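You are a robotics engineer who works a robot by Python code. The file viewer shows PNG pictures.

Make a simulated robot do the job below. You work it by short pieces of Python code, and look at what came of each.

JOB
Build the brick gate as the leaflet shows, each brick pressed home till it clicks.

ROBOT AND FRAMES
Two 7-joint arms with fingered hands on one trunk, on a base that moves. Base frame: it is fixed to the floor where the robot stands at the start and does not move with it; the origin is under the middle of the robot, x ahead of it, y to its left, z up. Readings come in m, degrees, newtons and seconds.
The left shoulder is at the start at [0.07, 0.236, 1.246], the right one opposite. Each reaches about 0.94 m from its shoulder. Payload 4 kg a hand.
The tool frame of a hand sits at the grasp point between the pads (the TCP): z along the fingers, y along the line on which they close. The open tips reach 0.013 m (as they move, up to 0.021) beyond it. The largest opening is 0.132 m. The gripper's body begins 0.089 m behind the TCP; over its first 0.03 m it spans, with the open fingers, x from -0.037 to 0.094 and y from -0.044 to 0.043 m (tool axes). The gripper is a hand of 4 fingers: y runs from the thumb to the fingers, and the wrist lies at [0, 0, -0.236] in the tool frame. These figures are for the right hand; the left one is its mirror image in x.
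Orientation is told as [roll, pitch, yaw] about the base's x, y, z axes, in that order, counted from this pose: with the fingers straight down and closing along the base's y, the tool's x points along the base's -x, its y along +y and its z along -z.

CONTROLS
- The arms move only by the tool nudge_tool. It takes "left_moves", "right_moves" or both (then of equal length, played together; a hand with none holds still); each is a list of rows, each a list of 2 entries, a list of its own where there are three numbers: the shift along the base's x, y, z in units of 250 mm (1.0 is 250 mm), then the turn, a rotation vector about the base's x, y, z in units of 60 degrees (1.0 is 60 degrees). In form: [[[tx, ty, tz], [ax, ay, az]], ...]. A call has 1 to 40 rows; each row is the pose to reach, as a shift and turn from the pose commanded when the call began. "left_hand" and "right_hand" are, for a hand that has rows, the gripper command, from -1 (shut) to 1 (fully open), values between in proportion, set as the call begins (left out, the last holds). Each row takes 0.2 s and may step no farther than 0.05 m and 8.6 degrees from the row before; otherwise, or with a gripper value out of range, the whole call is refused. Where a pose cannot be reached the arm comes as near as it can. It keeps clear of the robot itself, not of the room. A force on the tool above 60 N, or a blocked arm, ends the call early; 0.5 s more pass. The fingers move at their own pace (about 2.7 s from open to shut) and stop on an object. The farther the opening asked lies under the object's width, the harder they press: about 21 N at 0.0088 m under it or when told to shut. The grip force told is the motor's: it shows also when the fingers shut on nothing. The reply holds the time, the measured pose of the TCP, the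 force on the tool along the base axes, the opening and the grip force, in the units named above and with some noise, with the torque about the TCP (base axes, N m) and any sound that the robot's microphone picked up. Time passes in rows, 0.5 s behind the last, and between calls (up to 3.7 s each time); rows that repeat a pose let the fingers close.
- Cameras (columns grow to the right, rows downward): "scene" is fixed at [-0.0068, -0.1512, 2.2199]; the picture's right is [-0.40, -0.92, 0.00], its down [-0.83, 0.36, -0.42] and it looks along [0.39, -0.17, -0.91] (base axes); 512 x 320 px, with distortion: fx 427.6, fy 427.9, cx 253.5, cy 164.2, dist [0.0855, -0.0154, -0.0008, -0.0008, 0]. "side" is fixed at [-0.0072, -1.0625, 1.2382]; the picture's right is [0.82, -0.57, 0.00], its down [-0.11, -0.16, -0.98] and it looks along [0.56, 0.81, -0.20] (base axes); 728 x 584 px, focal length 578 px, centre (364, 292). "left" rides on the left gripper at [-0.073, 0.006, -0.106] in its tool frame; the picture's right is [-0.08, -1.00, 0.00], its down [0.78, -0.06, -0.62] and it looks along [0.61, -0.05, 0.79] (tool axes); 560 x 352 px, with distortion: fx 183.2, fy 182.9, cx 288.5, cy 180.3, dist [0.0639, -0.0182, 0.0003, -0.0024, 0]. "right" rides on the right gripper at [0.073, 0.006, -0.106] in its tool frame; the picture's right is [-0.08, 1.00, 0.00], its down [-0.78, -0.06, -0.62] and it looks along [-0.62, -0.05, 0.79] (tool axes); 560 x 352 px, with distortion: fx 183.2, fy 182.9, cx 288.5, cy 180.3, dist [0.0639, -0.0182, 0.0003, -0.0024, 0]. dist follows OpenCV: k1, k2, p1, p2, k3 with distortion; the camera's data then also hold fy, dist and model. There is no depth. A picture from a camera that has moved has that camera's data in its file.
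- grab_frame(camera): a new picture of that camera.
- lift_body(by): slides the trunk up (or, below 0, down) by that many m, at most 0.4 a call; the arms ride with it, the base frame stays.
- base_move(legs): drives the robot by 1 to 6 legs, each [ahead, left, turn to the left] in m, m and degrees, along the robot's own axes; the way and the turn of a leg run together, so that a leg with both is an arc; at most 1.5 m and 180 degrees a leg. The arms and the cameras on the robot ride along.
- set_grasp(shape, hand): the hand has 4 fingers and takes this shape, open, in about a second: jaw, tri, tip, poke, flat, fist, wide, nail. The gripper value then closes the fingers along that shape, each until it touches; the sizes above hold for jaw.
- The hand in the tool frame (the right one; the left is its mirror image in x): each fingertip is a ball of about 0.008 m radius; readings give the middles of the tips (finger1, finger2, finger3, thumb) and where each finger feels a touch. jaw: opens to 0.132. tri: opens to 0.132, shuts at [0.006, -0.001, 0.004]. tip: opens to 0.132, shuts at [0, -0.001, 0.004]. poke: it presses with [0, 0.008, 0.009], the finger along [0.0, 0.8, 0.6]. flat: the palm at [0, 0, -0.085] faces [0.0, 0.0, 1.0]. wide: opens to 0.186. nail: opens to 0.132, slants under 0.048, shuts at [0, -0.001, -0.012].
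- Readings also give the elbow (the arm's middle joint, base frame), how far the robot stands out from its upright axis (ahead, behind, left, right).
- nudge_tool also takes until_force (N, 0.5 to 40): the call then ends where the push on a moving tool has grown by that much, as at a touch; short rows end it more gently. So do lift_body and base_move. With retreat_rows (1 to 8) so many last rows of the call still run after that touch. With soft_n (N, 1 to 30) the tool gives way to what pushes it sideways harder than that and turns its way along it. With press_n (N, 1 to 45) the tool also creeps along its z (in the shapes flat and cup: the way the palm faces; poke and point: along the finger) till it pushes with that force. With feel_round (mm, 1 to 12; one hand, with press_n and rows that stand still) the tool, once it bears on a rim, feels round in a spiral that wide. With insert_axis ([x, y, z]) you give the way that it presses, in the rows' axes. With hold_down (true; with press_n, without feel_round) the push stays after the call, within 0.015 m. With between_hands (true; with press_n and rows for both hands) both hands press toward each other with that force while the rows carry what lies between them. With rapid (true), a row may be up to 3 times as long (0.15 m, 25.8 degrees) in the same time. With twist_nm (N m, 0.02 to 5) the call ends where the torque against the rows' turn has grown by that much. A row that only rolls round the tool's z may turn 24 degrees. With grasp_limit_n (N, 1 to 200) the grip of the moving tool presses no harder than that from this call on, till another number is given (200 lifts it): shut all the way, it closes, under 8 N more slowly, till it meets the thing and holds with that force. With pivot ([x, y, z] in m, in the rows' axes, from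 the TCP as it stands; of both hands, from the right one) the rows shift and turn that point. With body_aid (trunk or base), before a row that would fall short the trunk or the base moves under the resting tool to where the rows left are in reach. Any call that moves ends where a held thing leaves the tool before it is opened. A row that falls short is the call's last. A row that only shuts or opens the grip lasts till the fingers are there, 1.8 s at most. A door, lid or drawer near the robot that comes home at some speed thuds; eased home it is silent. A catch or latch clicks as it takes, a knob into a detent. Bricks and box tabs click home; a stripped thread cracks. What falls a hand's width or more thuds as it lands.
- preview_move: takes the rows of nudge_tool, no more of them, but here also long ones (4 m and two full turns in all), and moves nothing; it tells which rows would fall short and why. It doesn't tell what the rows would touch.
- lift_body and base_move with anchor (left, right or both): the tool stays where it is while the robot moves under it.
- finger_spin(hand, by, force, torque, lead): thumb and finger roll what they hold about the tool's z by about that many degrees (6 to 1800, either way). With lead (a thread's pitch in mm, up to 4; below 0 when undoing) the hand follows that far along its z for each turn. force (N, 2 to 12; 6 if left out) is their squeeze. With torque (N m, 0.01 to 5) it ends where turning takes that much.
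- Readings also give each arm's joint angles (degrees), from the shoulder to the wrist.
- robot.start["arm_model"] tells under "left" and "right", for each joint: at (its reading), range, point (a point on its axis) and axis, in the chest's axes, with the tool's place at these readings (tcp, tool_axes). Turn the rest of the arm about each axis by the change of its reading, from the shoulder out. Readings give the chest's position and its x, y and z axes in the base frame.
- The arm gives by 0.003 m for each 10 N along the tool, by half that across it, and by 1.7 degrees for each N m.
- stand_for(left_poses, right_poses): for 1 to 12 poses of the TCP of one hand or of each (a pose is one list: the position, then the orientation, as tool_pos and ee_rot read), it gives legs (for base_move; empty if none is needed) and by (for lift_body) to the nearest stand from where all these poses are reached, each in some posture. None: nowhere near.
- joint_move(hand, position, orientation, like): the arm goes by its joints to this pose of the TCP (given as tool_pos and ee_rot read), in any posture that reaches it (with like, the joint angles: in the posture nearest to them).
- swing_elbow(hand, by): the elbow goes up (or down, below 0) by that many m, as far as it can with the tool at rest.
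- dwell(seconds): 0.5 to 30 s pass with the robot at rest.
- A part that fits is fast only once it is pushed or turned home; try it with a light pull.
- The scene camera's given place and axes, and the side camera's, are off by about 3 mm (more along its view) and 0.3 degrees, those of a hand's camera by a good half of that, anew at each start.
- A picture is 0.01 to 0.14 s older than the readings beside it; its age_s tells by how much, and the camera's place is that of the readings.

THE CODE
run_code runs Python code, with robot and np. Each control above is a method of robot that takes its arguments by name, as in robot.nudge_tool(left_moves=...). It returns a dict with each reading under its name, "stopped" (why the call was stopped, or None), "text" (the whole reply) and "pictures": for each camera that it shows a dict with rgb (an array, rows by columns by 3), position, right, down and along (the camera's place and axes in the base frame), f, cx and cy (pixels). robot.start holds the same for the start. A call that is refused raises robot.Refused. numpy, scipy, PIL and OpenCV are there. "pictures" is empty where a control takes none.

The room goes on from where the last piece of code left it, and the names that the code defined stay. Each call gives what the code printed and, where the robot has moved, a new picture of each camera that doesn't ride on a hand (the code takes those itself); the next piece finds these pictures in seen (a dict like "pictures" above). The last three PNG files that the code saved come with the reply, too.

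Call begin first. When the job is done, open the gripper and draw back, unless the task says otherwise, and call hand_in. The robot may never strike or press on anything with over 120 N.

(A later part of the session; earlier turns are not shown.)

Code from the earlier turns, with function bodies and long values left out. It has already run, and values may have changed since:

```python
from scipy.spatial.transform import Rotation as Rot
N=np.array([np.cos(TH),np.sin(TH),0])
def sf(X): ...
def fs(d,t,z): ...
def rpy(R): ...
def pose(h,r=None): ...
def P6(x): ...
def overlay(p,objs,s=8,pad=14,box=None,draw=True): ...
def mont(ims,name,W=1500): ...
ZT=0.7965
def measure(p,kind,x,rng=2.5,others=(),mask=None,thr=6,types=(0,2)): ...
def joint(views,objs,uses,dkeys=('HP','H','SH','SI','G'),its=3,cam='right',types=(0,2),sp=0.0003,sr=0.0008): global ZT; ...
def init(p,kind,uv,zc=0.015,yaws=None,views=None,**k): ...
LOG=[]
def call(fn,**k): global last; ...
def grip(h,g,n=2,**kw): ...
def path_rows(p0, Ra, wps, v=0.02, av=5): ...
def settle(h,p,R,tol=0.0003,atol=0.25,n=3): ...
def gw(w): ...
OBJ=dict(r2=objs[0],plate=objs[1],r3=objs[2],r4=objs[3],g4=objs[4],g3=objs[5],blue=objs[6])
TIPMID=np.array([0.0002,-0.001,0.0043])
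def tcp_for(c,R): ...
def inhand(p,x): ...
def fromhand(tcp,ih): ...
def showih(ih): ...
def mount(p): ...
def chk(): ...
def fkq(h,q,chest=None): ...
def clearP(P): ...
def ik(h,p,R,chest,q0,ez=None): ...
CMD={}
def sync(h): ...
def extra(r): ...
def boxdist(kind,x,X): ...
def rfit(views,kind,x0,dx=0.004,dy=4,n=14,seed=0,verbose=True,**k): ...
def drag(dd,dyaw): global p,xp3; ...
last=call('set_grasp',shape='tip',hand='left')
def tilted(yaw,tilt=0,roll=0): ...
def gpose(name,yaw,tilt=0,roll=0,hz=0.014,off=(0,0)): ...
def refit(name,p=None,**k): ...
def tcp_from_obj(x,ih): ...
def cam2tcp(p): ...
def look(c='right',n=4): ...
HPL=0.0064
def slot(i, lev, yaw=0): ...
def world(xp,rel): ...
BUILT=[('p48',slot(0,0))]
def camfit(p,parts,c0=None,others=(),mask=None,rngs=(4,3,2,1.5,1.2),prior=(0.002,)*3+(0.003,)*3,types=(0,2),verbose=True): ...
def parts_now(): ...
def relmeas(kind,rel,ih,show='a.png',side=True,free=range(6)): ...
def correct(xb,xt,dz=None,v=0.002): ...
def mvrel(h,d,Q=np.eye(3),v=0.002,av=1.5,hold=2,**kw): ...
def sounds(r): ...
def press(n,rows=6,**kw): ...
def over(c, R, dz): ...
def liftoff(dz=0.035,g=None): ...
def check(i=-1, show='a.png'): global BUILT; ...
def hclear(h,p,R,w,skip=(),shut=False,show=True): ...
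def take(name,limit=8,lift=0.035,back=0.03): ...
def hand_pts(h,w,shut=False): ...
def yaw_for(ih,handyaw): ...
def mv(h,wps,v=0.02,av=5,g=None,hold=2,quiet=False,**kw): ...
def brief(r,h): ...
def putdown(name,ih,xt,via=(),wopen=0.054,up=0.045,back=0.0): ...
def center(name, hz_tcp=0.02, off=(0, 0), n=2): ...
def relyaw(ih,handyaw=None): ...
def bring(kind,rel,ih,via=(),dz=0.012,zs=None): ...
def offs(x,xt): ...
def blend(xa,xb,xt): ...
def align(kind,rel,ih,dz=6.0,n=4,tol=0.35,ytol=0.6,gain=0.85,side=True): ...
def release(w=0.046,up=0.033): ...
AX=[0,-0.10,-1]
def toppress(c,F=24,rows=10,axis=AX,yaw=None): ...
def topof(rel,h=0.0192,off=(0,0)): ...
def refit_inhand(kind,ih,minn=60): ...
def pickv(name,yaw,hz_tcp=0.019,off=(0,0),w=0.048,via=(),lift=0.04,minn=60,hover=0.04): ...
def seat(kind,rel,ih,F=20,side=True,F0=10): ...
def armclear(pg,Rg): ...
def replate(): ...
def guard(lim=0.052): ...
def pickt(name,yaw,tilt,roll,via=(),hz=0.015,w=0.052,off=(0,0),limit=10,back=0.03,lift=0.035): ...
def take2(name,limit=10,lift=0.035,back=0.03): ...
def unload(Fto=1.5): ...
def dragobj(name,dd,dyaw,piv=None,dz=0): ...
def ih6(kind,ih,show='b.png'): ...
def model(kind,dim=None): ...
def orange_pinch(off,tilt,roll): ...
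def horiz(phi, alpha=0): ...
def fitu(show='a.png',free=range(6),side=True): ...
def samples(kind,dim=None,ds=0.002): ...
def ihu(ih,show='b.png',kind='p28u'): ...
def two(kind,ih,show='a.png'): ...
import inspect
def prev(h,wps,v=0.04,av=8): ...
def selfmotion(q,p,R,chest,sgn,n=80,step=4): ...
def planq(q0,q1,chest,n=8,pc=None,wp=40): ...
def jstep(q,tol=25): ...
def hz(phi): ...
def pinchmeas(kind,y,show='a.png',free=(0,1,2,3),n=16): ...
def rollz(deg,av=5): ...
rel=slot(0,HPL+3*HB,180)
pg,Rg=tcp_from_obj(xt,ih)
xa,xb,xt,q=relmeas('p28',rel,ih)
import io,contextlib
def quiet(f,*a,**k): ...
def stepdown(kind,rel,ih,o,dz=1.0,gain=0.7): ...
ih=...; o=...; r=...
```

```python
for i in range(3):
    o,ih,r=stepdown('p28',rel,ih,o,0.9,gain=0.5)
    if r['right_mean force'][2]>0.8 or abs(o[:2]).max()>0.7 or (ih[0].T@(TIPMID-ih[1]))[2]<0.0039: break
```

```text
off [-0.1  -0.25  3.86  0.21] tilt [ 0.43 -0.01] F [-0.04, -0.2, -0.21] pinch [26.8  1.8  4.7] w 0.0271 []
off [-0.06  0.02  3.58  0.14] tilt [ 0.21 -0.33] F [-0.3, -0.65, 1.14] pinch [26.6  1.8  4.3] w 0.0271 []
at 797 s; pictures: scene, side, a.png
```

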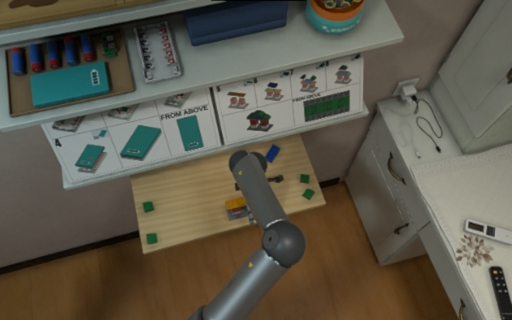

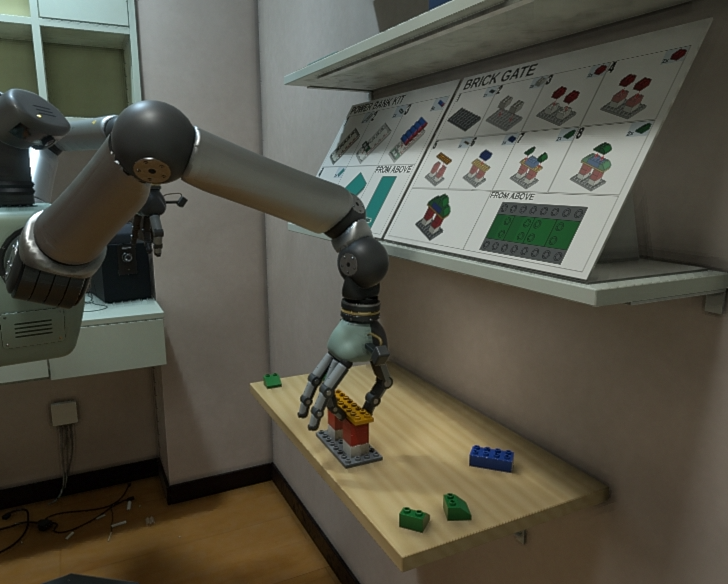

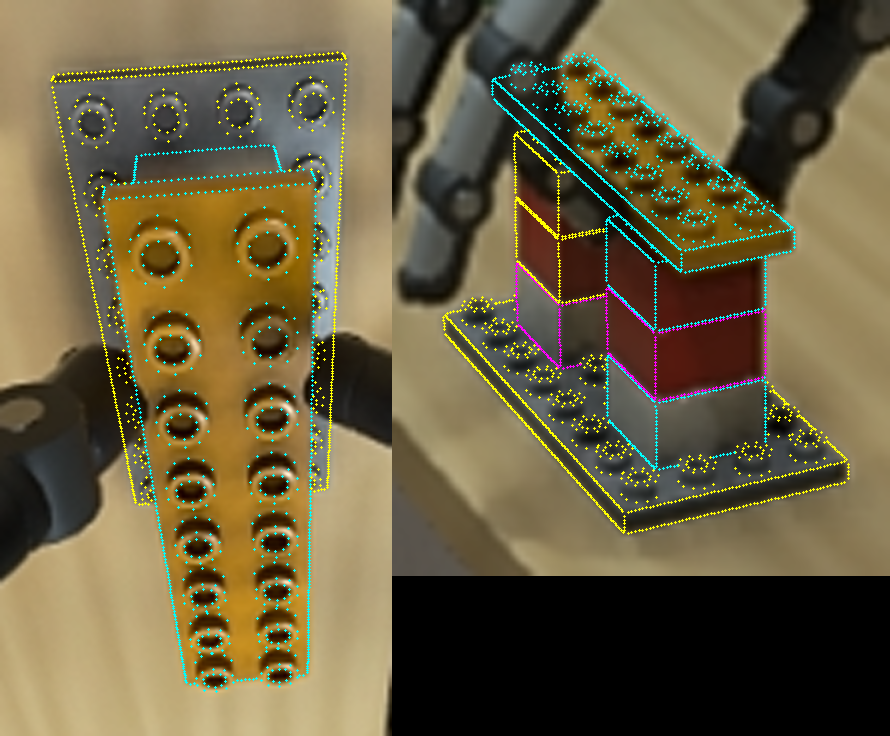

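```python
r=grip('right',gw(0.046),n=4); brief(r,'right'); print(extra(r),sounds(r))
r=mvrel('right',[0,0,0.03],v=0.005,quiet=True)
def meas(kind,rel,up=0.0035,show='a.png'):
    x=world(OBJ['plate'][1],rel); x[2]+=up
    xa,xb,xt,q=relmeas(kind,rel,inhand(look(),x),show=show); return offs(xb,xt)
meas('p28',rel)
```

```text
t=798.7 right sf=[ 0.507  -0.2862  0.8747] rot=[2.5, -2.3, 81.7] F=[0.6, 0.6, -0.3] w=0.0451 gf=0.1 stop=-
{} []
  camfit right [-1.24 -0.35 -0.55 -0.65 -0.65 -1.15] n 328 inl 0.88 med 0.16
   hand cam  off mm (along,across,up) [-0.29  0.11  3.69] yaw 0.15 tilt [-0.07 -0.03]
  camfit side [ 0.26  0.29 -0.2  -0.01 -0.02 -0.01] n 591 inl 0.84 med 0.14
   two cams  off mm (along,across,up) [0.13 0.21 3.05] yaw 0.17 tilt [ 0.83 -0.16]
at 801 s; pictures: scene, side, a.png
```

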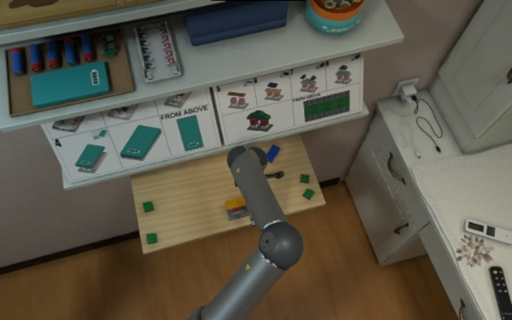

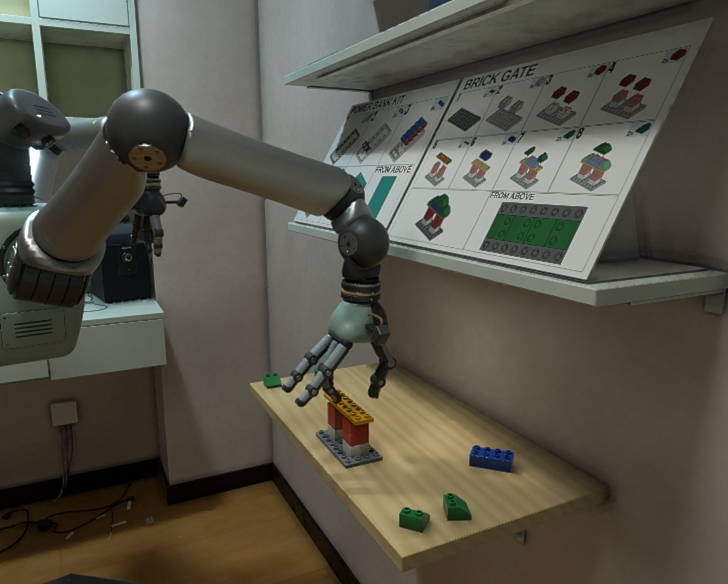

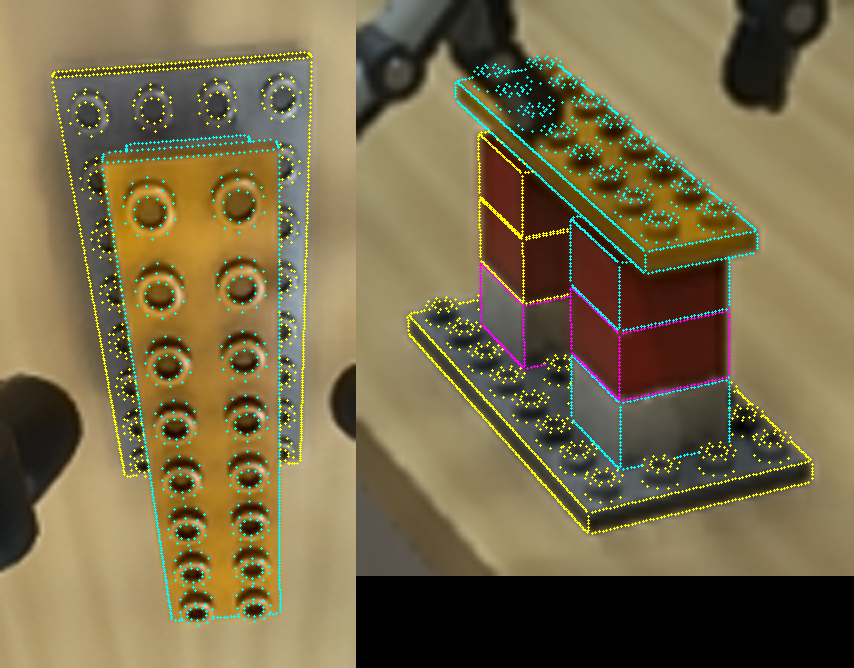

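```python
def toppress(c,F=24,rows=10,axis=AX,yaw=None):
    Rv=tilted(OBJ['plate'][1][3] if yaw is None else yaw,0,0)
    over(c,Rv,0.016); r=grip('right',-1,n=3,grasp_limit_n=200); over(c,Rv,0.007)
    r=mvrel('right',[0,0,-0.013],v=0.0012,until_force=3); assert r['stopped']
    return press(F,rows=rows,insert_axis=list(np.array(axis)/np.linalg.norm(axis)))
r=toppress(topof(rel,HPL),F=24)
meas('p28',rel,up=0.0015)
```

```text
camfit right [-0.93 -0.52 -0.41 -1.07 -1.45 -2.64] n 489 inl 0.74 med 0.21
  over: shift [ 2.4 26.6  0.2]
  camfit right [-0.55 -0.26  0.61  0.65  2.82 -0.8 ] n 387 inl 0.79 med 0.21
  over: shift [-0.2  0.  -9. ]
t=808.9 right sf=[ 0.5049 -0.2612  0.8925] rot=[-0.5, 0.1, 80.6] F=[0.8, -0.1, 0.8] w=0.0001 gf=20.6 stop=stopped in row 7 (right hand): the force on the tool changed by as muc
   clear 0.08 q [-14.8, 127.3, -0.3, 102.4, -63.2, 30.8, -55.6] {}
t=811.1 right sf=[ 0.5055 -0.2594  0.8879] rot=[-0.7, 0.5, 80.5] F=[-4.8, -0.5, 23.5] w=0.0001 gf=20.9 stop=-
    [-2.48, -0.38, 19.21] [-0.15, 0.1, -0.03] {'heard': 'click'} SOUND ['heard: click']
  camfit right [-0.72 -0.09  1.06 -0.43  0.49 -2.33] n 229 inl 0.89 med 0.15
   hand cam  off mm (along,across,up) [-0.28  0.04  0.65] yaw 0.07 tilt [-0.06 -0.02]
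  camfit side [ 0.21  0.35 -0.19 -0.01 -0.02 -0.01] n 579 inl 0.85 med 0.12
   two cams  off mm (along,across,up) [ 0.14  0.02 -0.8 ] yaw 0.13 tilt [0.49 0.05]
at 811 s; pictures: scene, side, a.png
```

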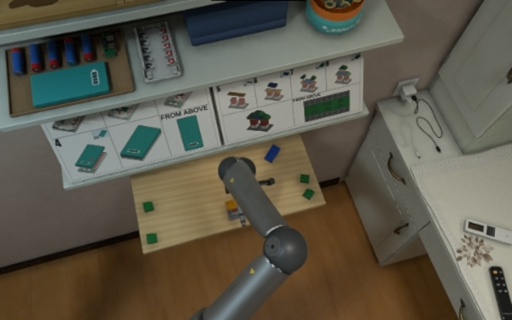

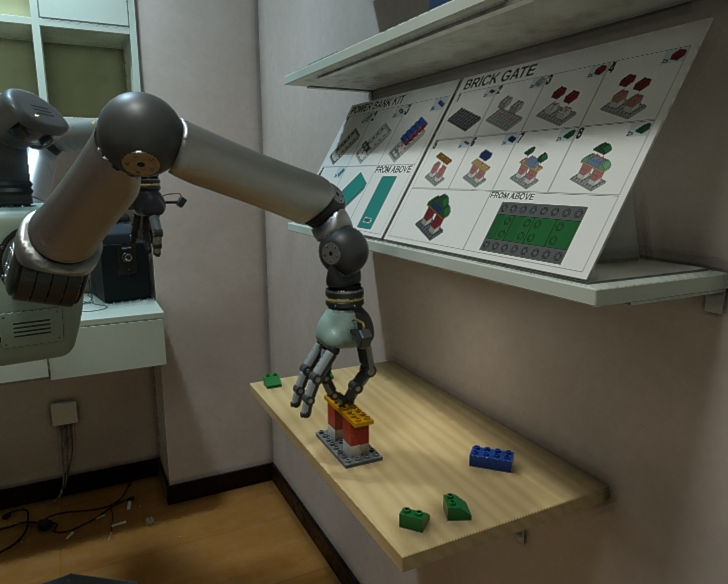

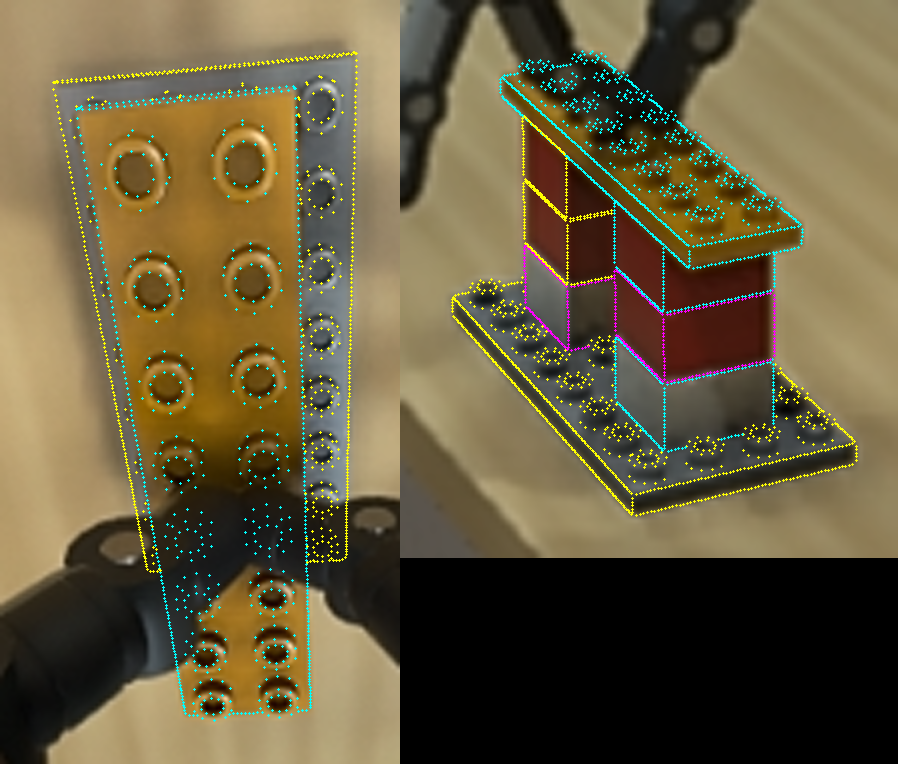

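```python
BUILT.append(('p28',rel))
for a in (0.032,-0.032):
    unload(); r=mvrel('right',[0,0,0.018],v=0.005,quiet=True)
    r=toppress(topof(rel,HPL,(a,0)),F=24,rows=10)
unload(); r=mvrel('right',[0,0,0.035],v=0.005,quiet=True,g=gw(0.05)); replate(); _=check()
```

```text
unloaded F [-0.25, -0.01, 0.62]
  camfit right [-0.14 -0.2   0.69 -0.1   0.29  0.52] n 495 inl 0.86 med 0.17
  over: shift [ 6.9 32.2 -1.6]
  camfit right [-0.02 -1.5   0.24  1.73  0.24 -1.28] n 425 inl 0.81 med 0.21
  over: shift [-0.7 -0.7 -9. ]
t=822.9 right sf=[ 0.5072 -0.2299  0.8888] rot=[-0.2, 0.0, 81.1] F=[-0.6, 0.1, 0.5] w=0.0001 gf=21.4 stop=stopped in row 10 (right hand): the force on the tool changed by as mu
   clear 0.079 q [-16.9, 128.2, 3.3, 105.7, -62.3, 30.0, -50.8] {}
t=825.1 right sf=[ 0.5073 -0.2286  0.8886] rot=[-0.7, 0.4, 81.0] F=[-3.9, -2.9, 25.5] w=0.0001 gf=20.8 stop=-
    [-2.98, -1.54, 20.97] [-0.14, 0.11, -0.02] {} SOUND []
   unloaded F [0.65, 0.29, 2.26]
  camfit right [ 0.06 -0.   -1.39  0.66 -0.    0.77] n 429 inl 0.85 med 0.19
  over: shift [-10.3 -61.3  -1.4]
  camfit right [ 0.75 -0.18 -0.14 -0.31  1.31  0.3 ] n 494 inl 0.89 med 0.17
  over: shift [ 0.  -0.8 -9.1]
t=836.6 right sf=[ 0.5057 -0.2909  0.8884] rot=[0.4, -0.2, 80.6] F=[0.2, 0.2, 1.1] w=0.0001 gf=21.4 stop=stopped in row 10 (right hand): the force on the tool changed by as mu
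   clear 0.078 q [-15.5, 127.3, -3.6, 97.6, -62.7, 32.8, -60.8] {}
t=838.9 right sf=[ 0.5047 -0.2938  0.8871] rot=[0.3, 0.1, 80.5] F=[-6.0, -0.2, 25.0] w=0.0001 gf=20.7 stop=-
    [-4.26, -0.24, 20.86] [0.0, 0.12, 0.02] {} SOUND []
   unloaded F [-0.49, 0.13, 2.66]
  plate moved [0.08 1.28 0.   0.01] [ 0.5069 -0.2595  0.7977] 80.79
  camfit right [-0.14 -0.47  0.6  -0.36 -0.37  1.31] n 326 inl 0.89 med 0.13
   hand cam  off mm (along,across,up) [ 0.19  0.07 -0.72] yaw 0.05 tilt [ 0.03 -0.02]
  camfit side [-0.53  0.02 -0.1  -0.01 -0.03 -0.02] n 594 inl 0.83 med 0.15
   two cams  off mm (along,across,up) [ 0.1   0.16 -0.53] yaw 0.05 tilt [ 0.66 -0.03]
at 843 s; pictures: scene, side, a.png
```

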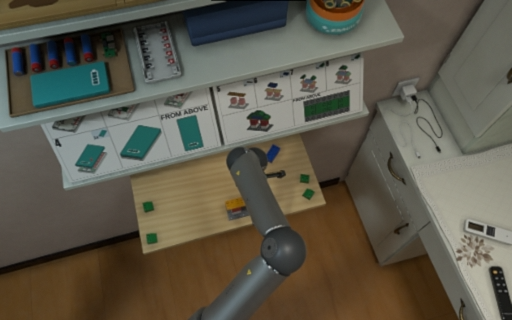

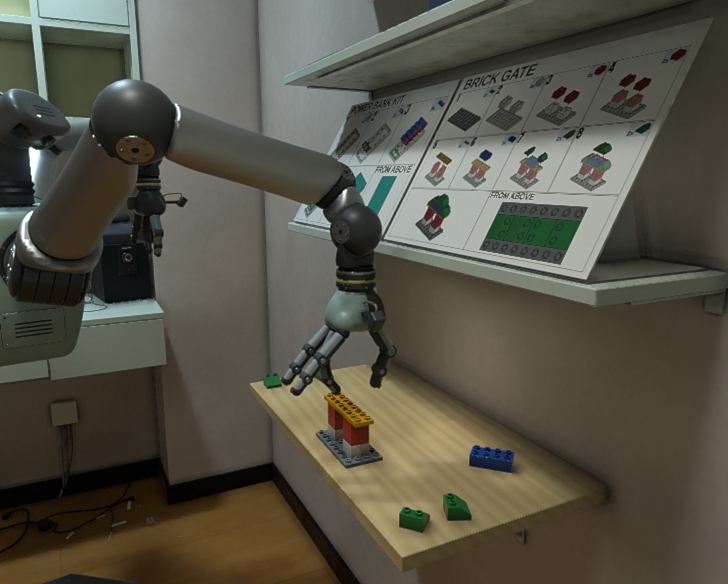

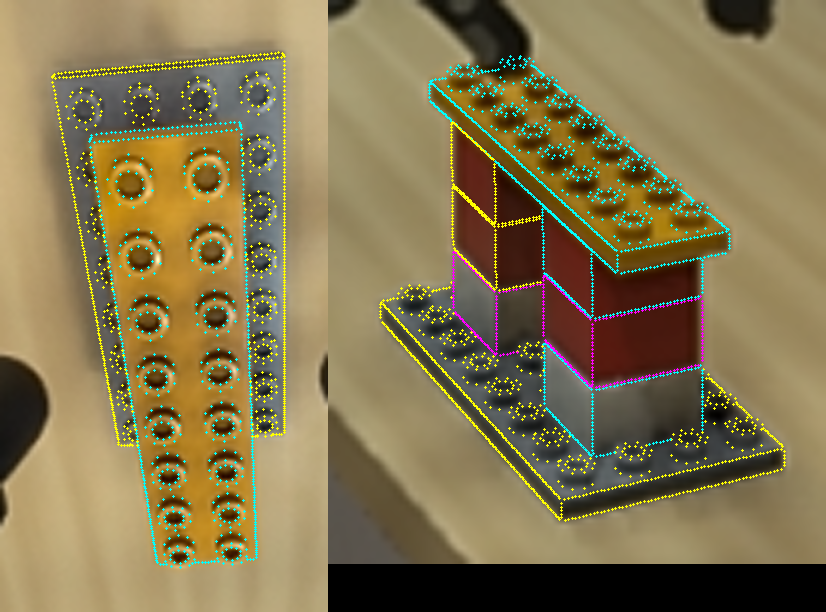

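```python
for tilt,roll in ((30,0),(40,0),(50,0),(30,10),(40,10),(30,-10),(40,-10),(50,-10),(40,-15)):
    pg,Rg=gpose('blue',125,tilt,roll,hz=0.013); print(tilt,roll,'wrist',sf(pg-0.236*Rg[:,2]).round(3)); hclear('right',pg,Rg,0.052,skip=['blue'],shut=True); armclear(pg+[0,0,0.03],Rg)
```

```text
30 0 wrist [ 0.595 -0.326  1.019]
   hand clearance mm [('table', -6), ('g3', 16), ('g4', 64), ('wall', 68)]
   arm clearance,ik err [(0.028, 0.0), (0.014, 0.0), (0.008, 0.0)] [ -58.  115.   44.   69.  -62.   -7. -123.]
40 0 wrist [ 0.571 -0.301  0.995]
   hand clearance mm [('table', -10), ('g3', 16), ('gate', 62), ('g4', 64)]
   arm clearance,ik err [(0.053, 0.0), (0.044, 0.0), (0.041, 0.0)] [ -53.  112.   37.   81.  -56.  -20. -118.]
50 0 wrist [ 0.551 -0.28   0.965]
   hand clearance mm [('table', -13), ('g3', 15), ('plate', 53), ('gate', 53)]
   arm clearance,ik err [(0.078, 0.0), (0.074, 0.0), (0.075, 0.0)] [ -49.  111.   29.   89.  -49.  -33. -114.]
30 10 wrist [ 0.626 -0.298  1.016]
   hand clearance mm [('table', -1), ('g3', 24), ('wall', 61), ('g4', 66)]
   arm clearance,ik err [(0.009, 0.01), (0.003, 0.0), (0.0, 0.0)] [ -66.  124.   48.   61.  -70.   -9. -120.]
40 10 wrist [ 0.603 -0.274  0.992]
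   hand clearance mm [('table', -1), ('g3', 24), ('wall', 63), ('g4', 65)]
   arm clearance,ik err [(0.03, 0.0), (0.022, 0.0), (0.016, 0.0)] [ -63.  120.   45.   73.  -67.  -22. -112.]
30 -10 wrist [ 0.566 -0.356  1.015]
   hand clearance mm [('table', -19), ('g3', 12), ('gate', 65), ('g4', 67)]
   arm clearance,ik err [(0.055, 0.0), (0.048, 0.0), (0.044, 0.0)] [ -47.  109.   33.   75.  -52.   -2. -126.]
40 -10 wrist [ 0.543 -0.332  0.992]
   hand clearance mm [('table', -21), ('g3', 13), ('gate', 52), ('plate', 64)]
   arm clearance,ik err [(0.083, 0.0), (0.08, 0.0), (0.079, 0.0)] [ -37.  106.   20.   85.  -44.  -15. -124.]
50 -10 wrist [ 0.523 -0.31   0.963]
   hand clearance mm [('table', -22), ('g3', 14), ('plate', 45), ('gate', 45)]
   arm clearance,ik err [(0.108, 0.0), (0.112, 0.0), (0.115, 0.0)] [ -31.  106.    9.   93.  -34.  -28. -124.]
40 -15 wrist [ 0.53  -0.348  0.988]
   hand clearance mm [('table', -26), ('g3', 17), ('gate', 50), ('plate', 62)]
   arm clearance,ik err [(0.097, 0.0), (0.097, 0.0), (0.096, 0.0)] [ -29.  105.   10.   86.  -37.  -11. -126.]
at 843 s; pictures: none, as the robot has not moved
```

```python
def scan(name,yaws,tilts,rolls,hz=0.014,w=0.052,off=(0,0),mint=0.0,mina=0.05):
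    q0=np.array(last['right_joint angles']); ch=np.array(last['chest position'])
    for yaw in yaws:
        for tilt in tilts:
            for roll in rolls:
                pg,Rg=gpose(name,yaw,tilt,roll,hz=hz,off=off); o=hclear('right',pg,Rg,w,skip=[name],shut=True,show=False)
                m=min((v,k) for k,v in o.items() if k!='table')
                if o['table']<mint or m[0]<0.003: continue
                qq=q0.copy(); qq[6]=np.clip(30-((rpy(Rg)[2]+100)%360-100),-170,170); q,e,P=ik('right',pg+[0,0,0.025],Rg,ch,qq,0.13)
                c=clearP(P)
                if c>mina and e<0.05: print(yaw,tilt,roll,'table',round(o['table']*1e3),m[1],round(m[0]*1e3),'arm',round(c,3),q.round())
scan('blue',[125,-54],[-50,-40,-30,30,40,50,60],[0,5,10,15,20],mint=-0.002,mina=0.04)
print('ends'); scan('blue',[35,215],[-50,-40,-30,30,40,50,60],[0,5,10],w=0.084,mint=-0.002,mina=0.04)
print([ (f,k) for f,k,_ in LOG if f=='set_grasp'])
```

```text
125 50 15 table -1 g3 30 arm 0.048 [-56. 141.   8.  80. -53. -14. -83.]
125 60 20 table -1 g3 37 arm 0.067 [-63. 147.   7.  79. -59. -20. -70.]
-54 -50 15 table 0 gate 13 arm 0.13 [-29. 119. -12.  94. -15. -20.  66.]
-54 -40 10 table 1 wall 27 arm 0.081 [-33. 120.  -1.  87. -30.  -8.  70.]
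-54 -40 15 table -2 gate 29 arm 0.098 [-29. 119.  -7.  88. -22.  -6.  68.]
-54 -30 10 table 0 wall 23 arm 0.049 [-38. 122.   3.  78. -34.   8.  70.]
ends
215 30 5 table 1 wall 21 arm 0.064 [ -54.  122.   -5.   49.    9.   55. -172.]
215 40 10 table -2 wall 31 arm 0.103 [ -49.  118.  -13.   56.   24.   45. -165.]
[('set_grasp', {'shape': 'tip', 'hand': 'left'}), ('set_grasp', {'shape': 'nail', 'hand': 'right'}), ('set_grasp', {'shape': 'tip', 'hand': 'right'})]
at 843 s; pictures: none, as the robot has not moved
```

```python
def pathcheck(wps,w=0.052,skip=(),held=None,start=None):
    p0,Ra=start or CMD['right']; q=np.array(last['right_joint angles']); ch=np.array(last['chest position']); ez=last['right_elbow'][2]-ch[2]
    for wp in wps:
        ps=path_rows(p0,Ra,[wp],0.02,8); best={}; ca=9; emax=0
        for p,R in ps:
            o=hclear('right',p,R,w,skip=skip,shut=held is not None,show=False)
            if held is not None:
                k,i2=held; X=samples(k)[0]@(R@i2[0]).T+p+R@i2[1]; o['held-gate']=min(boxdist(kk,xx,X).min() for kk,xx in parts_now())
                for kk,(k2,x2) in OBJ.items():
                    if kk not in skip: o['held-'+kk]=boxdist(k2,x2,X).min()
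            for k,v in o.items(): best[k]=min(best.get(k,9),v)
            q,e,P=ik('right',p,R,ch,q); ca=min(ca,clearP(P)); emax=max(emax,e)
        print('  to',sf(wp[0]).round(3),[(k,round(v*1e3)) for k,v in sorted(best.items(),key=lambda a:a[1])[:3]],'arm',round(ca,3),'ik',round(emax,2),q.round()); p0,Ra=wp
pg,Rg=gpose('blue',-54,-40,10,hz=0.014)
via=[(fs(0.47,-0.36,0.93),tilted(20)),(fs(0.48,-0.44,0.93),tilted(-54)),(fs(0.54,-0.45,0.90),Rg),(fs(0.61,-0.45,0.865),Rg)]
pathcheck(via+[(pg+[0,0,0.045]-0.04*N,Rg),(pg+[0,0,0.028]-0.005*N,Rg),(pg+[0,0,0.02],Rg),(pg,Rg)],skip=['blue'])
```

```text
to [ 0.47 -0.36  0.93] [('gate', 40), ('plate', 102), ('table', 113)] arm 0.074 ik 0.0 [ -5. 122.  -8.  89. -77.  32. -17.]
  to [ 0.48 -0.44  0.93] [('gate', 54), ('g4', 99), ('plate', 110)] arm 0.094 ik 0.0 [-18. 119.  -0.  67. -83.  33.  37.]
  to [ 0.54 -0.45  0.9 ] [('g4', 63), ('gate', 64), ('g3', 65)] arm 0.103 ik 0.0 [ 33. 115. -47. 106. -44. -11.  54.]
  to [ 0.61  -0.45   0.865] [('gate', 26), ('g3', 30), ('table', 50)] arm 0.124 ik 0.0 [ 17. 100. -27.  93. -48. -16.  48.]
  to [ 0.637 -0.41   0.86 ] [('gate', 4), ('g3', 32), ('table', 46)] arm 0.104 ik 0.0 [ 22.  87. -17.  91. -62. -28.  44.]
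  to [ 0.672 -0.41   0.843] [('gate', 6), ('table', 29), ('wall', 32)] arm 0.088 ik 0.0 [ 34.  77. -22.  83. -63. -34.  35.]
  to [ 0.677 -0.41   0.835] [('table', 21), ('wall', 27), ('gate', 33)] arm 0.09 ik 0.0 [ 34.  76. -22.  81. -62. -35.  33.]
  to [ 0.677 -0.41   0.815] [('table', 1), ('wall', 27), ('gate', 33)] arm 0.092 ik 0.0 [ 31.  76. -23.  81. -58. -34.  33.]
at 843 s; pictures: none, as the robot has not moved
```

```python
via=via[:3]+[(fs(0.61,-0.455,0.868),Rg),(fs(0.655,-0.44,0.86),Rg),(pg+[0,0,0.028]-0.003*N,Rg)]
pathcheck(via,skip=['blue'])
r=mv('right',via[:3],v=0.02,av=6,g=gw(0.052)); guard(0.07)
r=mv('right',via[3:5],v=0.012,until_force=10); guard(0.06)
r=mv('right',via[5:],v=0.008,until_force=6); guard(0.06)
p=refit('blue',n=24,dx=0.006); mont([overlay(p,[OBJ['blue']],s=5,pad=50)],'b.png')
```

```text
to [ 0.47 -0.36  0.93] [('gate', 40), ('plate', 102), ('table', 113)] arm 0.074 ik 0.0 [ -5. 122.  -8.  89. -77.  32. -17.]
  to [ 0.48 -0.44  0.93] [('gate', 54), ('g4', 99), ('plate', 110)] arm 0.094 ik 0.0 [-18. 119.  -0.  67. -83.  33.  37.]
  to [ 0.54 -0.45  0.9 ] [('g4', 63), ('gate', 64), ('g3', 65)] arm 0.103 ik 0.0 [ 33. 115. -47. 106. -44. -11.  54.]
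  to [ 0.61  -0.455  0.868] [('gate', 32), ('g3', 32), ('table', 53)] arm 0.122 ik 0.0 [ 22.  99. -29.  92. -50. -16.  46.]
  to [ 0.655 -0.44   0.86 ] [('gate', 25), ('g3', 34), ('table', 45)] arm 0.091 ik 0.0 [ 31.  83. -22.  82. -62. -28.  35.]
  to [ 0.674 -0.41   0.843] [('gate', 26), ('table', 29), ('wall', 30)] arm 0.087 ik 0.0 [ 35.  77. -23.  82. -63. -34.  35.]
t=850.5 right sf=[ 0.5382 -0.4514  0.898 ] rot=[9.6, -39.9, -54.0] F=[-0.1, 0.0, -0.4] w=0.0519 gf=0.1 stop=-
   clear 0.162 q [30.2, 116.8, -46.3, 106.5, -41.1, -10.3, 55.5] {}
t=856.1 right sf=[ 0.6554 -0.4405  0.8594] rot=[9.7, -39.8, -54.1] F=[0.6, 0.8, 0.8] w=0.0519 gf=0.0 stop=-
   clear 0.093 q [28.2, 83.0, -18.2, 83.2, -62.1, -28.4, 35.2] {}
t=859.2 right sf=[ 0.6732 -0.4104  0.8425] rot=[9.7, -39.8, -54.1] F=[-1.2, 0.0, -0.1] w=0.0519 gf=0.1 stop=-
   clear 0.086 q [31.5, 76.1, -17.3, 82.9, -64.8, -35.6, 34.1] {}
b24 sf [ 0.682  -0.4128  0.7977] yaw 125.54 tilt [0. 0.] n 171 inl 0.87 med 0.12
   moved [ 3.1 -1.   0.  -0.1]
at 859 s; pictures: scene, side, b.png
```

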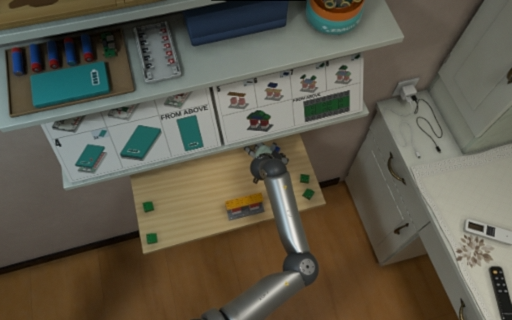

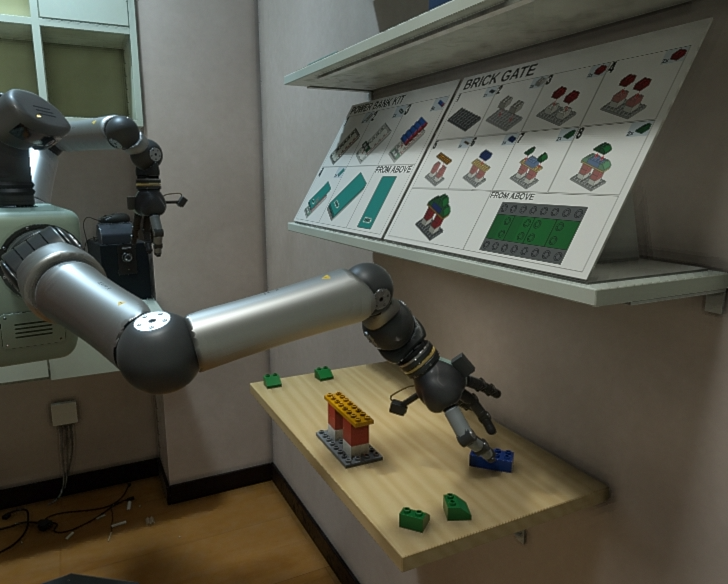

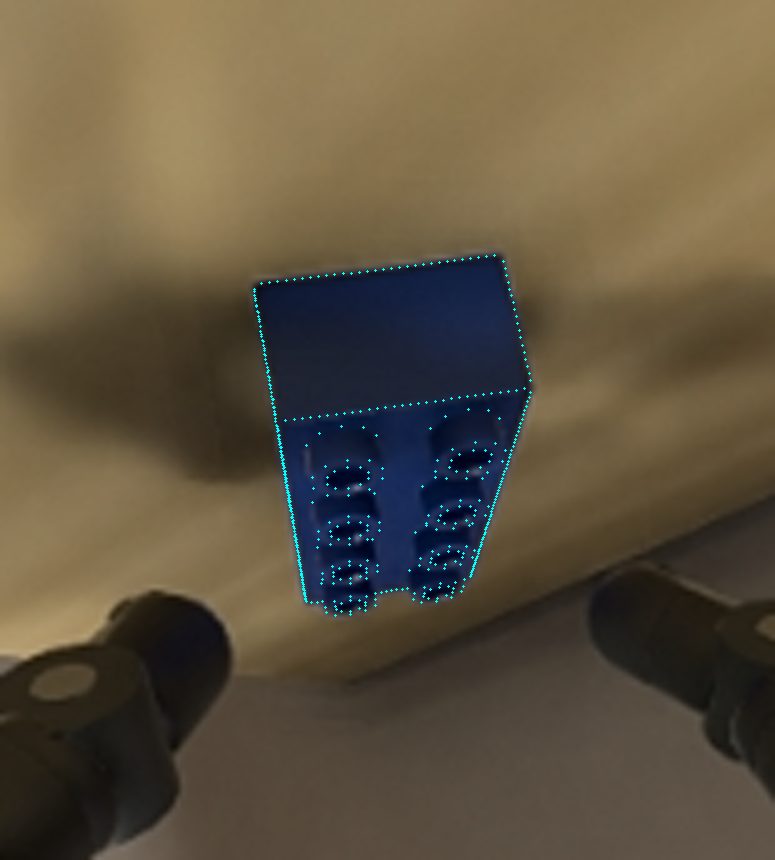

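```python
pg,Rg=gpose('blue',-54,-40,10,hz=0.0145); print(sf(last['right_elbow']))
r=mv('right',[(pg+[0,0,0.02],Rg),(pg,Rg)],v=0.004,until_force=4); assert pose('right')[0][2]-pg[2]<0.003
x,i2,pp=pinchmeas('b24',OBJ['blue'][1],free=(0,1,3),show=None)
assert abs(pp[1])<3 and 10<pp[2]<17
r=grip('right',-1,n=5,grasp_limit_n=10); brief(r,'right'); print(extra(r))
x,ih,pp=pinchmeas('b24',x,free=range(6))
```

```text
[ 0.2158 -0.3456  1.0267]
t=862.0 right sf=[ 0.6803 -0.4117  0.8185] rot=[9.6, -39.9, -53.9] F=[-0.7, 0.3, 1.5] w=0.0516 gf=0.0 stop=stopped in row 11 (right hand): the force on the tool changed by as mu
   clear 0.098 q [30.4, 74.4, -18.7, 80.8, -60.8, -36.1, 31.3] {'right_touch': [None, None, None, [0.0062, -0.0391, 0.0136]]}
b24 sf [ 0.6806 -0.4113  0.7977] yaw 125.53 tilt [0. 0.] n 119 inl 0.86 med 0.18
b24 sf [ 0.6806 -0.4113  0.7977] yaw 125.54 tilt [0. 0.] n 119 inl 0.84 med 0.18
   pinch point [-3.01 -0.64 16.29] tcp read-cam [-1.3 -0.6  1. ] tool y in plate [ 0.115 -0.985  0.128] tool z [-0.631 -0.172 -0.756]
t=864.6 right sf=[ 0.6805 -0.4115  0.8181] rot=[9.6, -39.9, -54.0] F=[0.3, 0.2, -0.6] w=0.028 gf=10.1 stop=-
{'right_touch': [None, [-0.001, 0.0155, 0.0046], None, [0.0003, -0.0169, 0.0038]]}
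b24 sf [ 0.6828 -0.4109  0.7977] yaw 127.29 tilt [0. 0.] n 101 inl 0.87 med 0.15
b24 sf [ 0.6824 -0.41    0.7981] yaw 127.22 tilt [ 0.52 -1.03] n 101 inl 0.89 med 0.1
   pinch point [-2.7   1.1  15.57] tcp read-cam [-1.2 -0.6  1. ] tool y in plate [ 0.086 -0.99   0.111] tool z [-0.633 -0.14  -0.762]
at 865 s; pictures: scene, side, a.png
```

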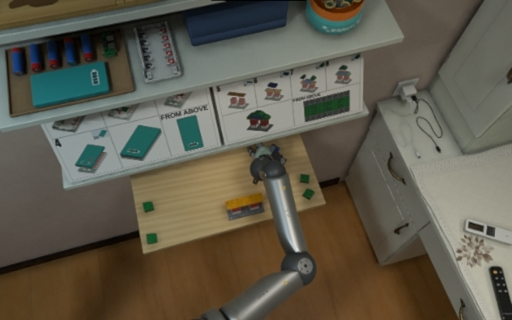

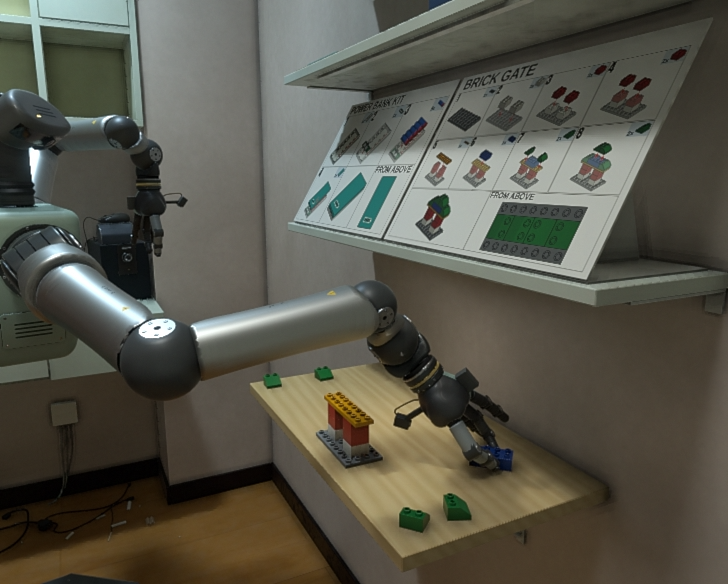

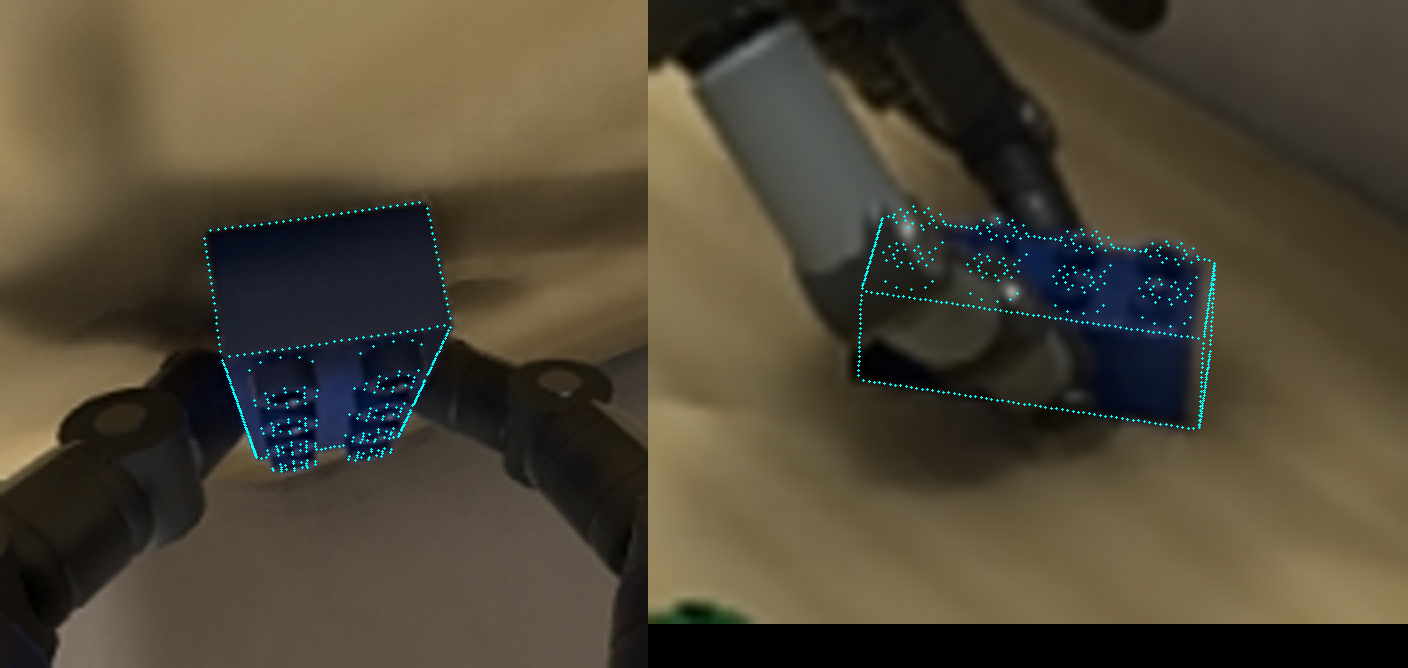

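```python
tp,Rt=CMD['right']
r=mv('right',[(tp+[0,0,0.012],Rt)],v=0.003,quiet=True); ih=ihu(ih,kind='b24',show=None)
xs=np.r_[fs(0.497,-0.10,ZT),172,0,0]; pg,Rg=tcp_from_obj(xs,ih); print(rpy(Rg))
via=[(fs(0.675,-0.42,0.845),Rt),(fs(0.655,-0.445,0.865),Rt),(fs(0.60,-0.455,0.88),Rt),(fs(0.52,-0.45,0.93),Rt),(fs(0.50,-0.40,0.935),Rg),(fs(0.497,-0.10,0.935),Rg)]
pathcheck(via+[(pg+[0,0,0.03],Rg),(pg,Rg)],w=0.03,skip=['blue'],held=('b24',ih))
```

```text
b24 sf [ 0.6828 -0.4107  0.8118] yaw 127.02 tilt [ 0.43 -0.92] n 114 inl 0.86 med 0.15
   pinch point in plate frame [-2.3  1.1 15.6]
[  8.4995 -39.6601  -8.379 ]
  to [ 0.675 -0.42   0.845] [('table', 21), ('wall', 26), ('gate', 33)] arm 0.085 ik 0.0 [ 32.  75. -18.  80. -64. -35.  31.]
  to [ 0.655 -0.445  0.865] [('gate', 30), ('wall', 33), ('table', 35)] arm 0.086 ik 0.0 [ 28.  81. -16.  81. -63. -29.  32.]
  to [ 0.6   -0.455  0.88 ] [('gate', 31), ('g3', 46), ('held-g3', 47)] arm 0.092 ik 0.0 [ 24. 102. -32.  94. -50. -15.  48.]
  to [ 0.52 -0.45  0.93] [('gate', 42), ('held-g3', 48), ('g3', 49)] arm 0.125 ik 0.0 [ 38. 118. -48. 108. -47.  -9.  54.]
  to [ 0.5   -0.4    0.935] [('gate', 45), ('held-gate', 74), ('held-g3', 90)] arm 0.159 ik 0.0 [ 43. 124. -60. 103. -29.  26.  13.]
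  to [ 0.497 -0.1    0.935] [('held-gate', 43), ('gate', 47), ('held-plate', 107)] arm 0.175 ik 0.0 [ 29. 112. -20. 144. -51.  -8.  55.]
  to [ 0.497 -0.101  0.847] [('table', 32), ('gate', 37), ('g1', 51)] arm 0.182 ik 0.0 [ 43. 102. -49. 143. -47. -24.  43.]
  to [ 0.497 -0.101  0.817] [('table', 2), ('gate', 37), ('plate', 42)] arm 0.237 ik 0.0 [ 40. 101. -55. 141. -40. -28.  37.]
at 867 s; pictures: scene, side
```

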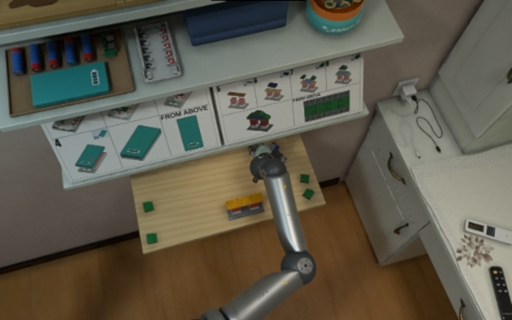

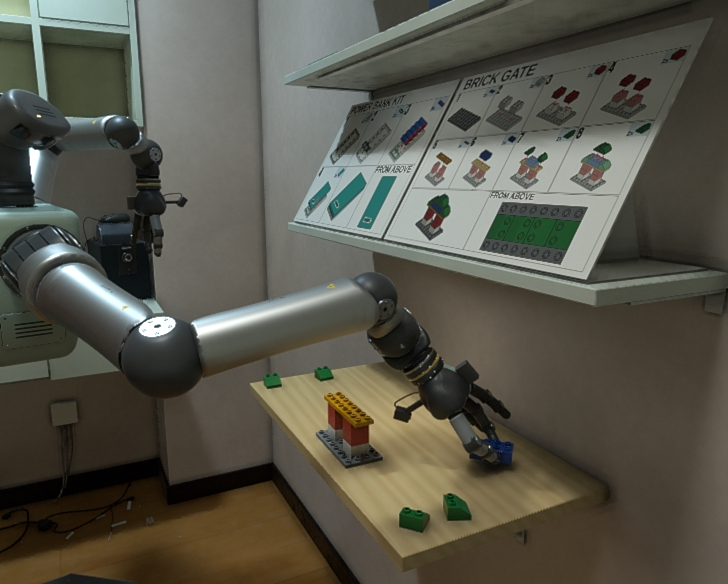

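```python
xs=np.r_[fs(0.505,-0.105,ZT),195,0,0]; pg,Rg=tcp_from_obj(xs,ih); print(rpy(Rg))
via=via[:4]+[(fs(0.505,-0.40,0.925),Rg),(fs(0.505,-0.14,0.925),Rg),(fs(0.505,-0.105,0.89),Rg)]
pathcheck(via[3:]+[(pg+[0,0,0.03],Rg),(pg,Rg)],w=0.03,skip=['blue'],held=('b24',ih),start=via[2])
r=mv('right',via[:3],v=0.01,av=5); guard(0.06)
r=mv('right',via[3:],v=0.015,av=5)
ih=ihu(ih,kind='b24')
```

```text
[  8.4995 -39.6601  14.621 ]
  to [ 0.52 -0.45  0.93] [('gate', 42), ('held-g3', 48), ('g3', 49)] arm 0.125 ik 0.0 [-46.  73.  75. 103. -84. -28.  38.]
  to [ 0.505 -0.4    0.925] [('gate', 39), ('held-gate', 60), ('held-g3', 89)] arm 0.159 ik 0.59 [-66.  77.  89.  77. -84.  22. -38.]
  to [ 0.505 -0.14   0.925] [('held-gate', 33), ('gate', 38), ('held-plate', 97)] arm 0.169 ik 0.43 [-58.  76.  79. 128. -71.   8.  11.]
  to [ 0.505 -0.105  0.89 ] [('gate', 42), ('held-gate', 46), ('table', 76)] arm 0.171 ik 0.0 [-60.  77.  73. 132. -63.   1.  14.]
  to [ 0.505 -0.106  0.847] [('gate', 29), ('table', 32), ('plate', 57)] arm 0.191 ik 0.0 [-64.  76.  67. 132. -56.  -3.   9.]
  to [ 0.505 -0.106  0.817] [('table', 2), ('gate', 29), ('plate', 36)] arm 0.216 ik 0.0 [-66.  76.  62. 130. -50.  -5.   6.]
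t=869.9 right sf=[ 0.6001 -0.4536  0.8803] rot=[9.6, -39.9, -54.0] F=[-0.9, -0.5, -0.2] w=0.0279 gf=10.1 stop=-
   clear 0.122 q [21.3, 104.0, -30.5, 94.8, -48.6, -13.9, 49.8] {'right_touch': [None, [-0.0002, 0.016, 0.004], None, [-0.0002, -0.0161, 0.0041]]}
t=879.5 right sf=[ 0.5064 -0.1045  0.8894] rot=[8.4, -39.8, 14.3] F=[0.5, 0.2, -0.1] w=0.0275 gf=10.0 stop=-
   clear 0.19 q [28.0, 116.0, -37.9, 134.4, -28.3, 5.4, 20.9] {'right_touch': [None, [-0.0001, 0.016, 0.0047], None, [-0.0002, -0.0164, 0.0035]]}
b24 sf [ 0.5065 -0.1029  0.8695] yaw -165.81 tilt [ 0.23 -0.3 ] n 114 inl 0.88 med 0.16
   pinch point in plate frame [-2.2  1.8 15.5]
at 880 s; pictures: scene, side, b.png
```

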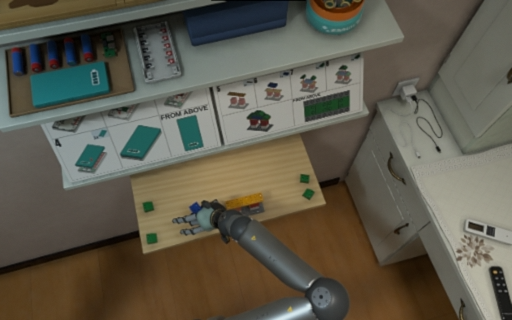

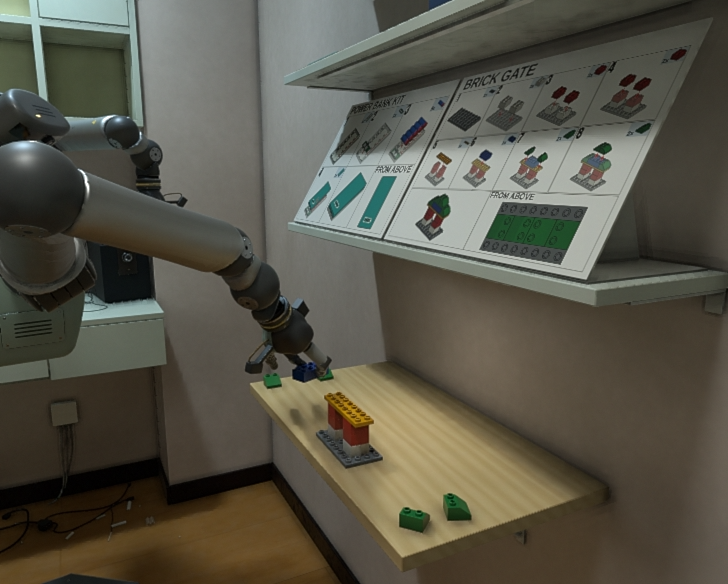

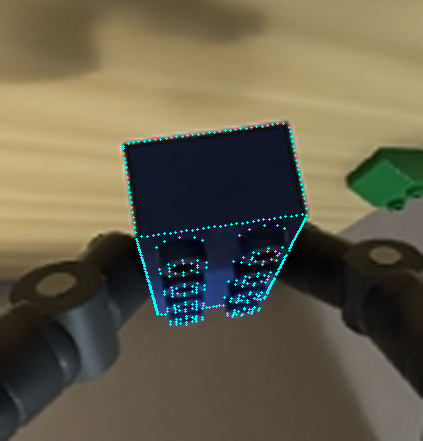

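```python
xs=np.r_[fs(0.50,-0.095,ZT),195,0,0]
putdown('blue',ih,xs,wopen=0.052,up=0.05)
r=mv('right',[(fs(0.49,-0.09,0.885),tilted(15))],v=0.012,av=5)
p=refit('blue',n=20,dx=0.005); mont([overlay(p,[OBJ['blue']],s=4,pad=50)],'b.png')
```

```text
hand clearance mm [('table', 2), ('plate', 36), ('gate', 36), ('g1', 53)]
t=881.0 right sf=[ 0.4998 -0.0957  0.8518] rot=[8.5, -39.7, 14.8] F=[-0.2, 0.1, -0.9] w=0.0275 gf=9.9 stop=-
   clear 0.215 q [25.9, 112.6, -41.9, 135.1, -25.7, 0.0, 17.1] {'right_touch': [None, [-0.0004, 0.0161, 0.0036], None, [0.0003, -0.0161, 0.0036]]}
t=884.7 right sf=[ 0.4994 -0.0964  0.8181] rot=[8.2, -39.4, 15.4] F=[0.7, 0.9, 0.1] w=0.0275 gf=9.5 stop=stopped in row 8 (right hand): the force on the tool changed by as muc
   clear 0.233 q [23.5, 109.0, -45.0, 133.3, -23.4, -3.1, 12.6] {'right_touch': [None, [-0.0001, 0.0157, 0.0045], None, [-0.0003, -0.0161, 0.004]]}
t=889.7 right sf=[ 0.4993 -0.0967  0.8662] rot=[8.2, -39.3, 15.2] F=[-0.2, -0.1, -0.4] w=0.0515 gf=0.1 stop=-
   clear 0.206 q [26.9, 113.7, -39.9, 135.2, -27.6, 2.1, 18.6] {}
t=892.8 right sf=[ 0.4905 -0.091   0.8844] rot=[-0.1, 0.0, 14.9] F=[0.1, 0.9, -0.3] w=0.0515 gf=0.0 stop=-
   clear 0.093 q [-25.0, 134.8, 19.9, 119.3, -58.0, 27.8, 40.4] {}
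b24 sf [ 0.5006 -0.095   0.7977] yaw 195.64 tilt [0. 0.] n 225 inl 0.93 med 0.16
   moved [ 0.6 -0.1  0.   0.6]
at 893 s; pictures: scene, side, b.png
```

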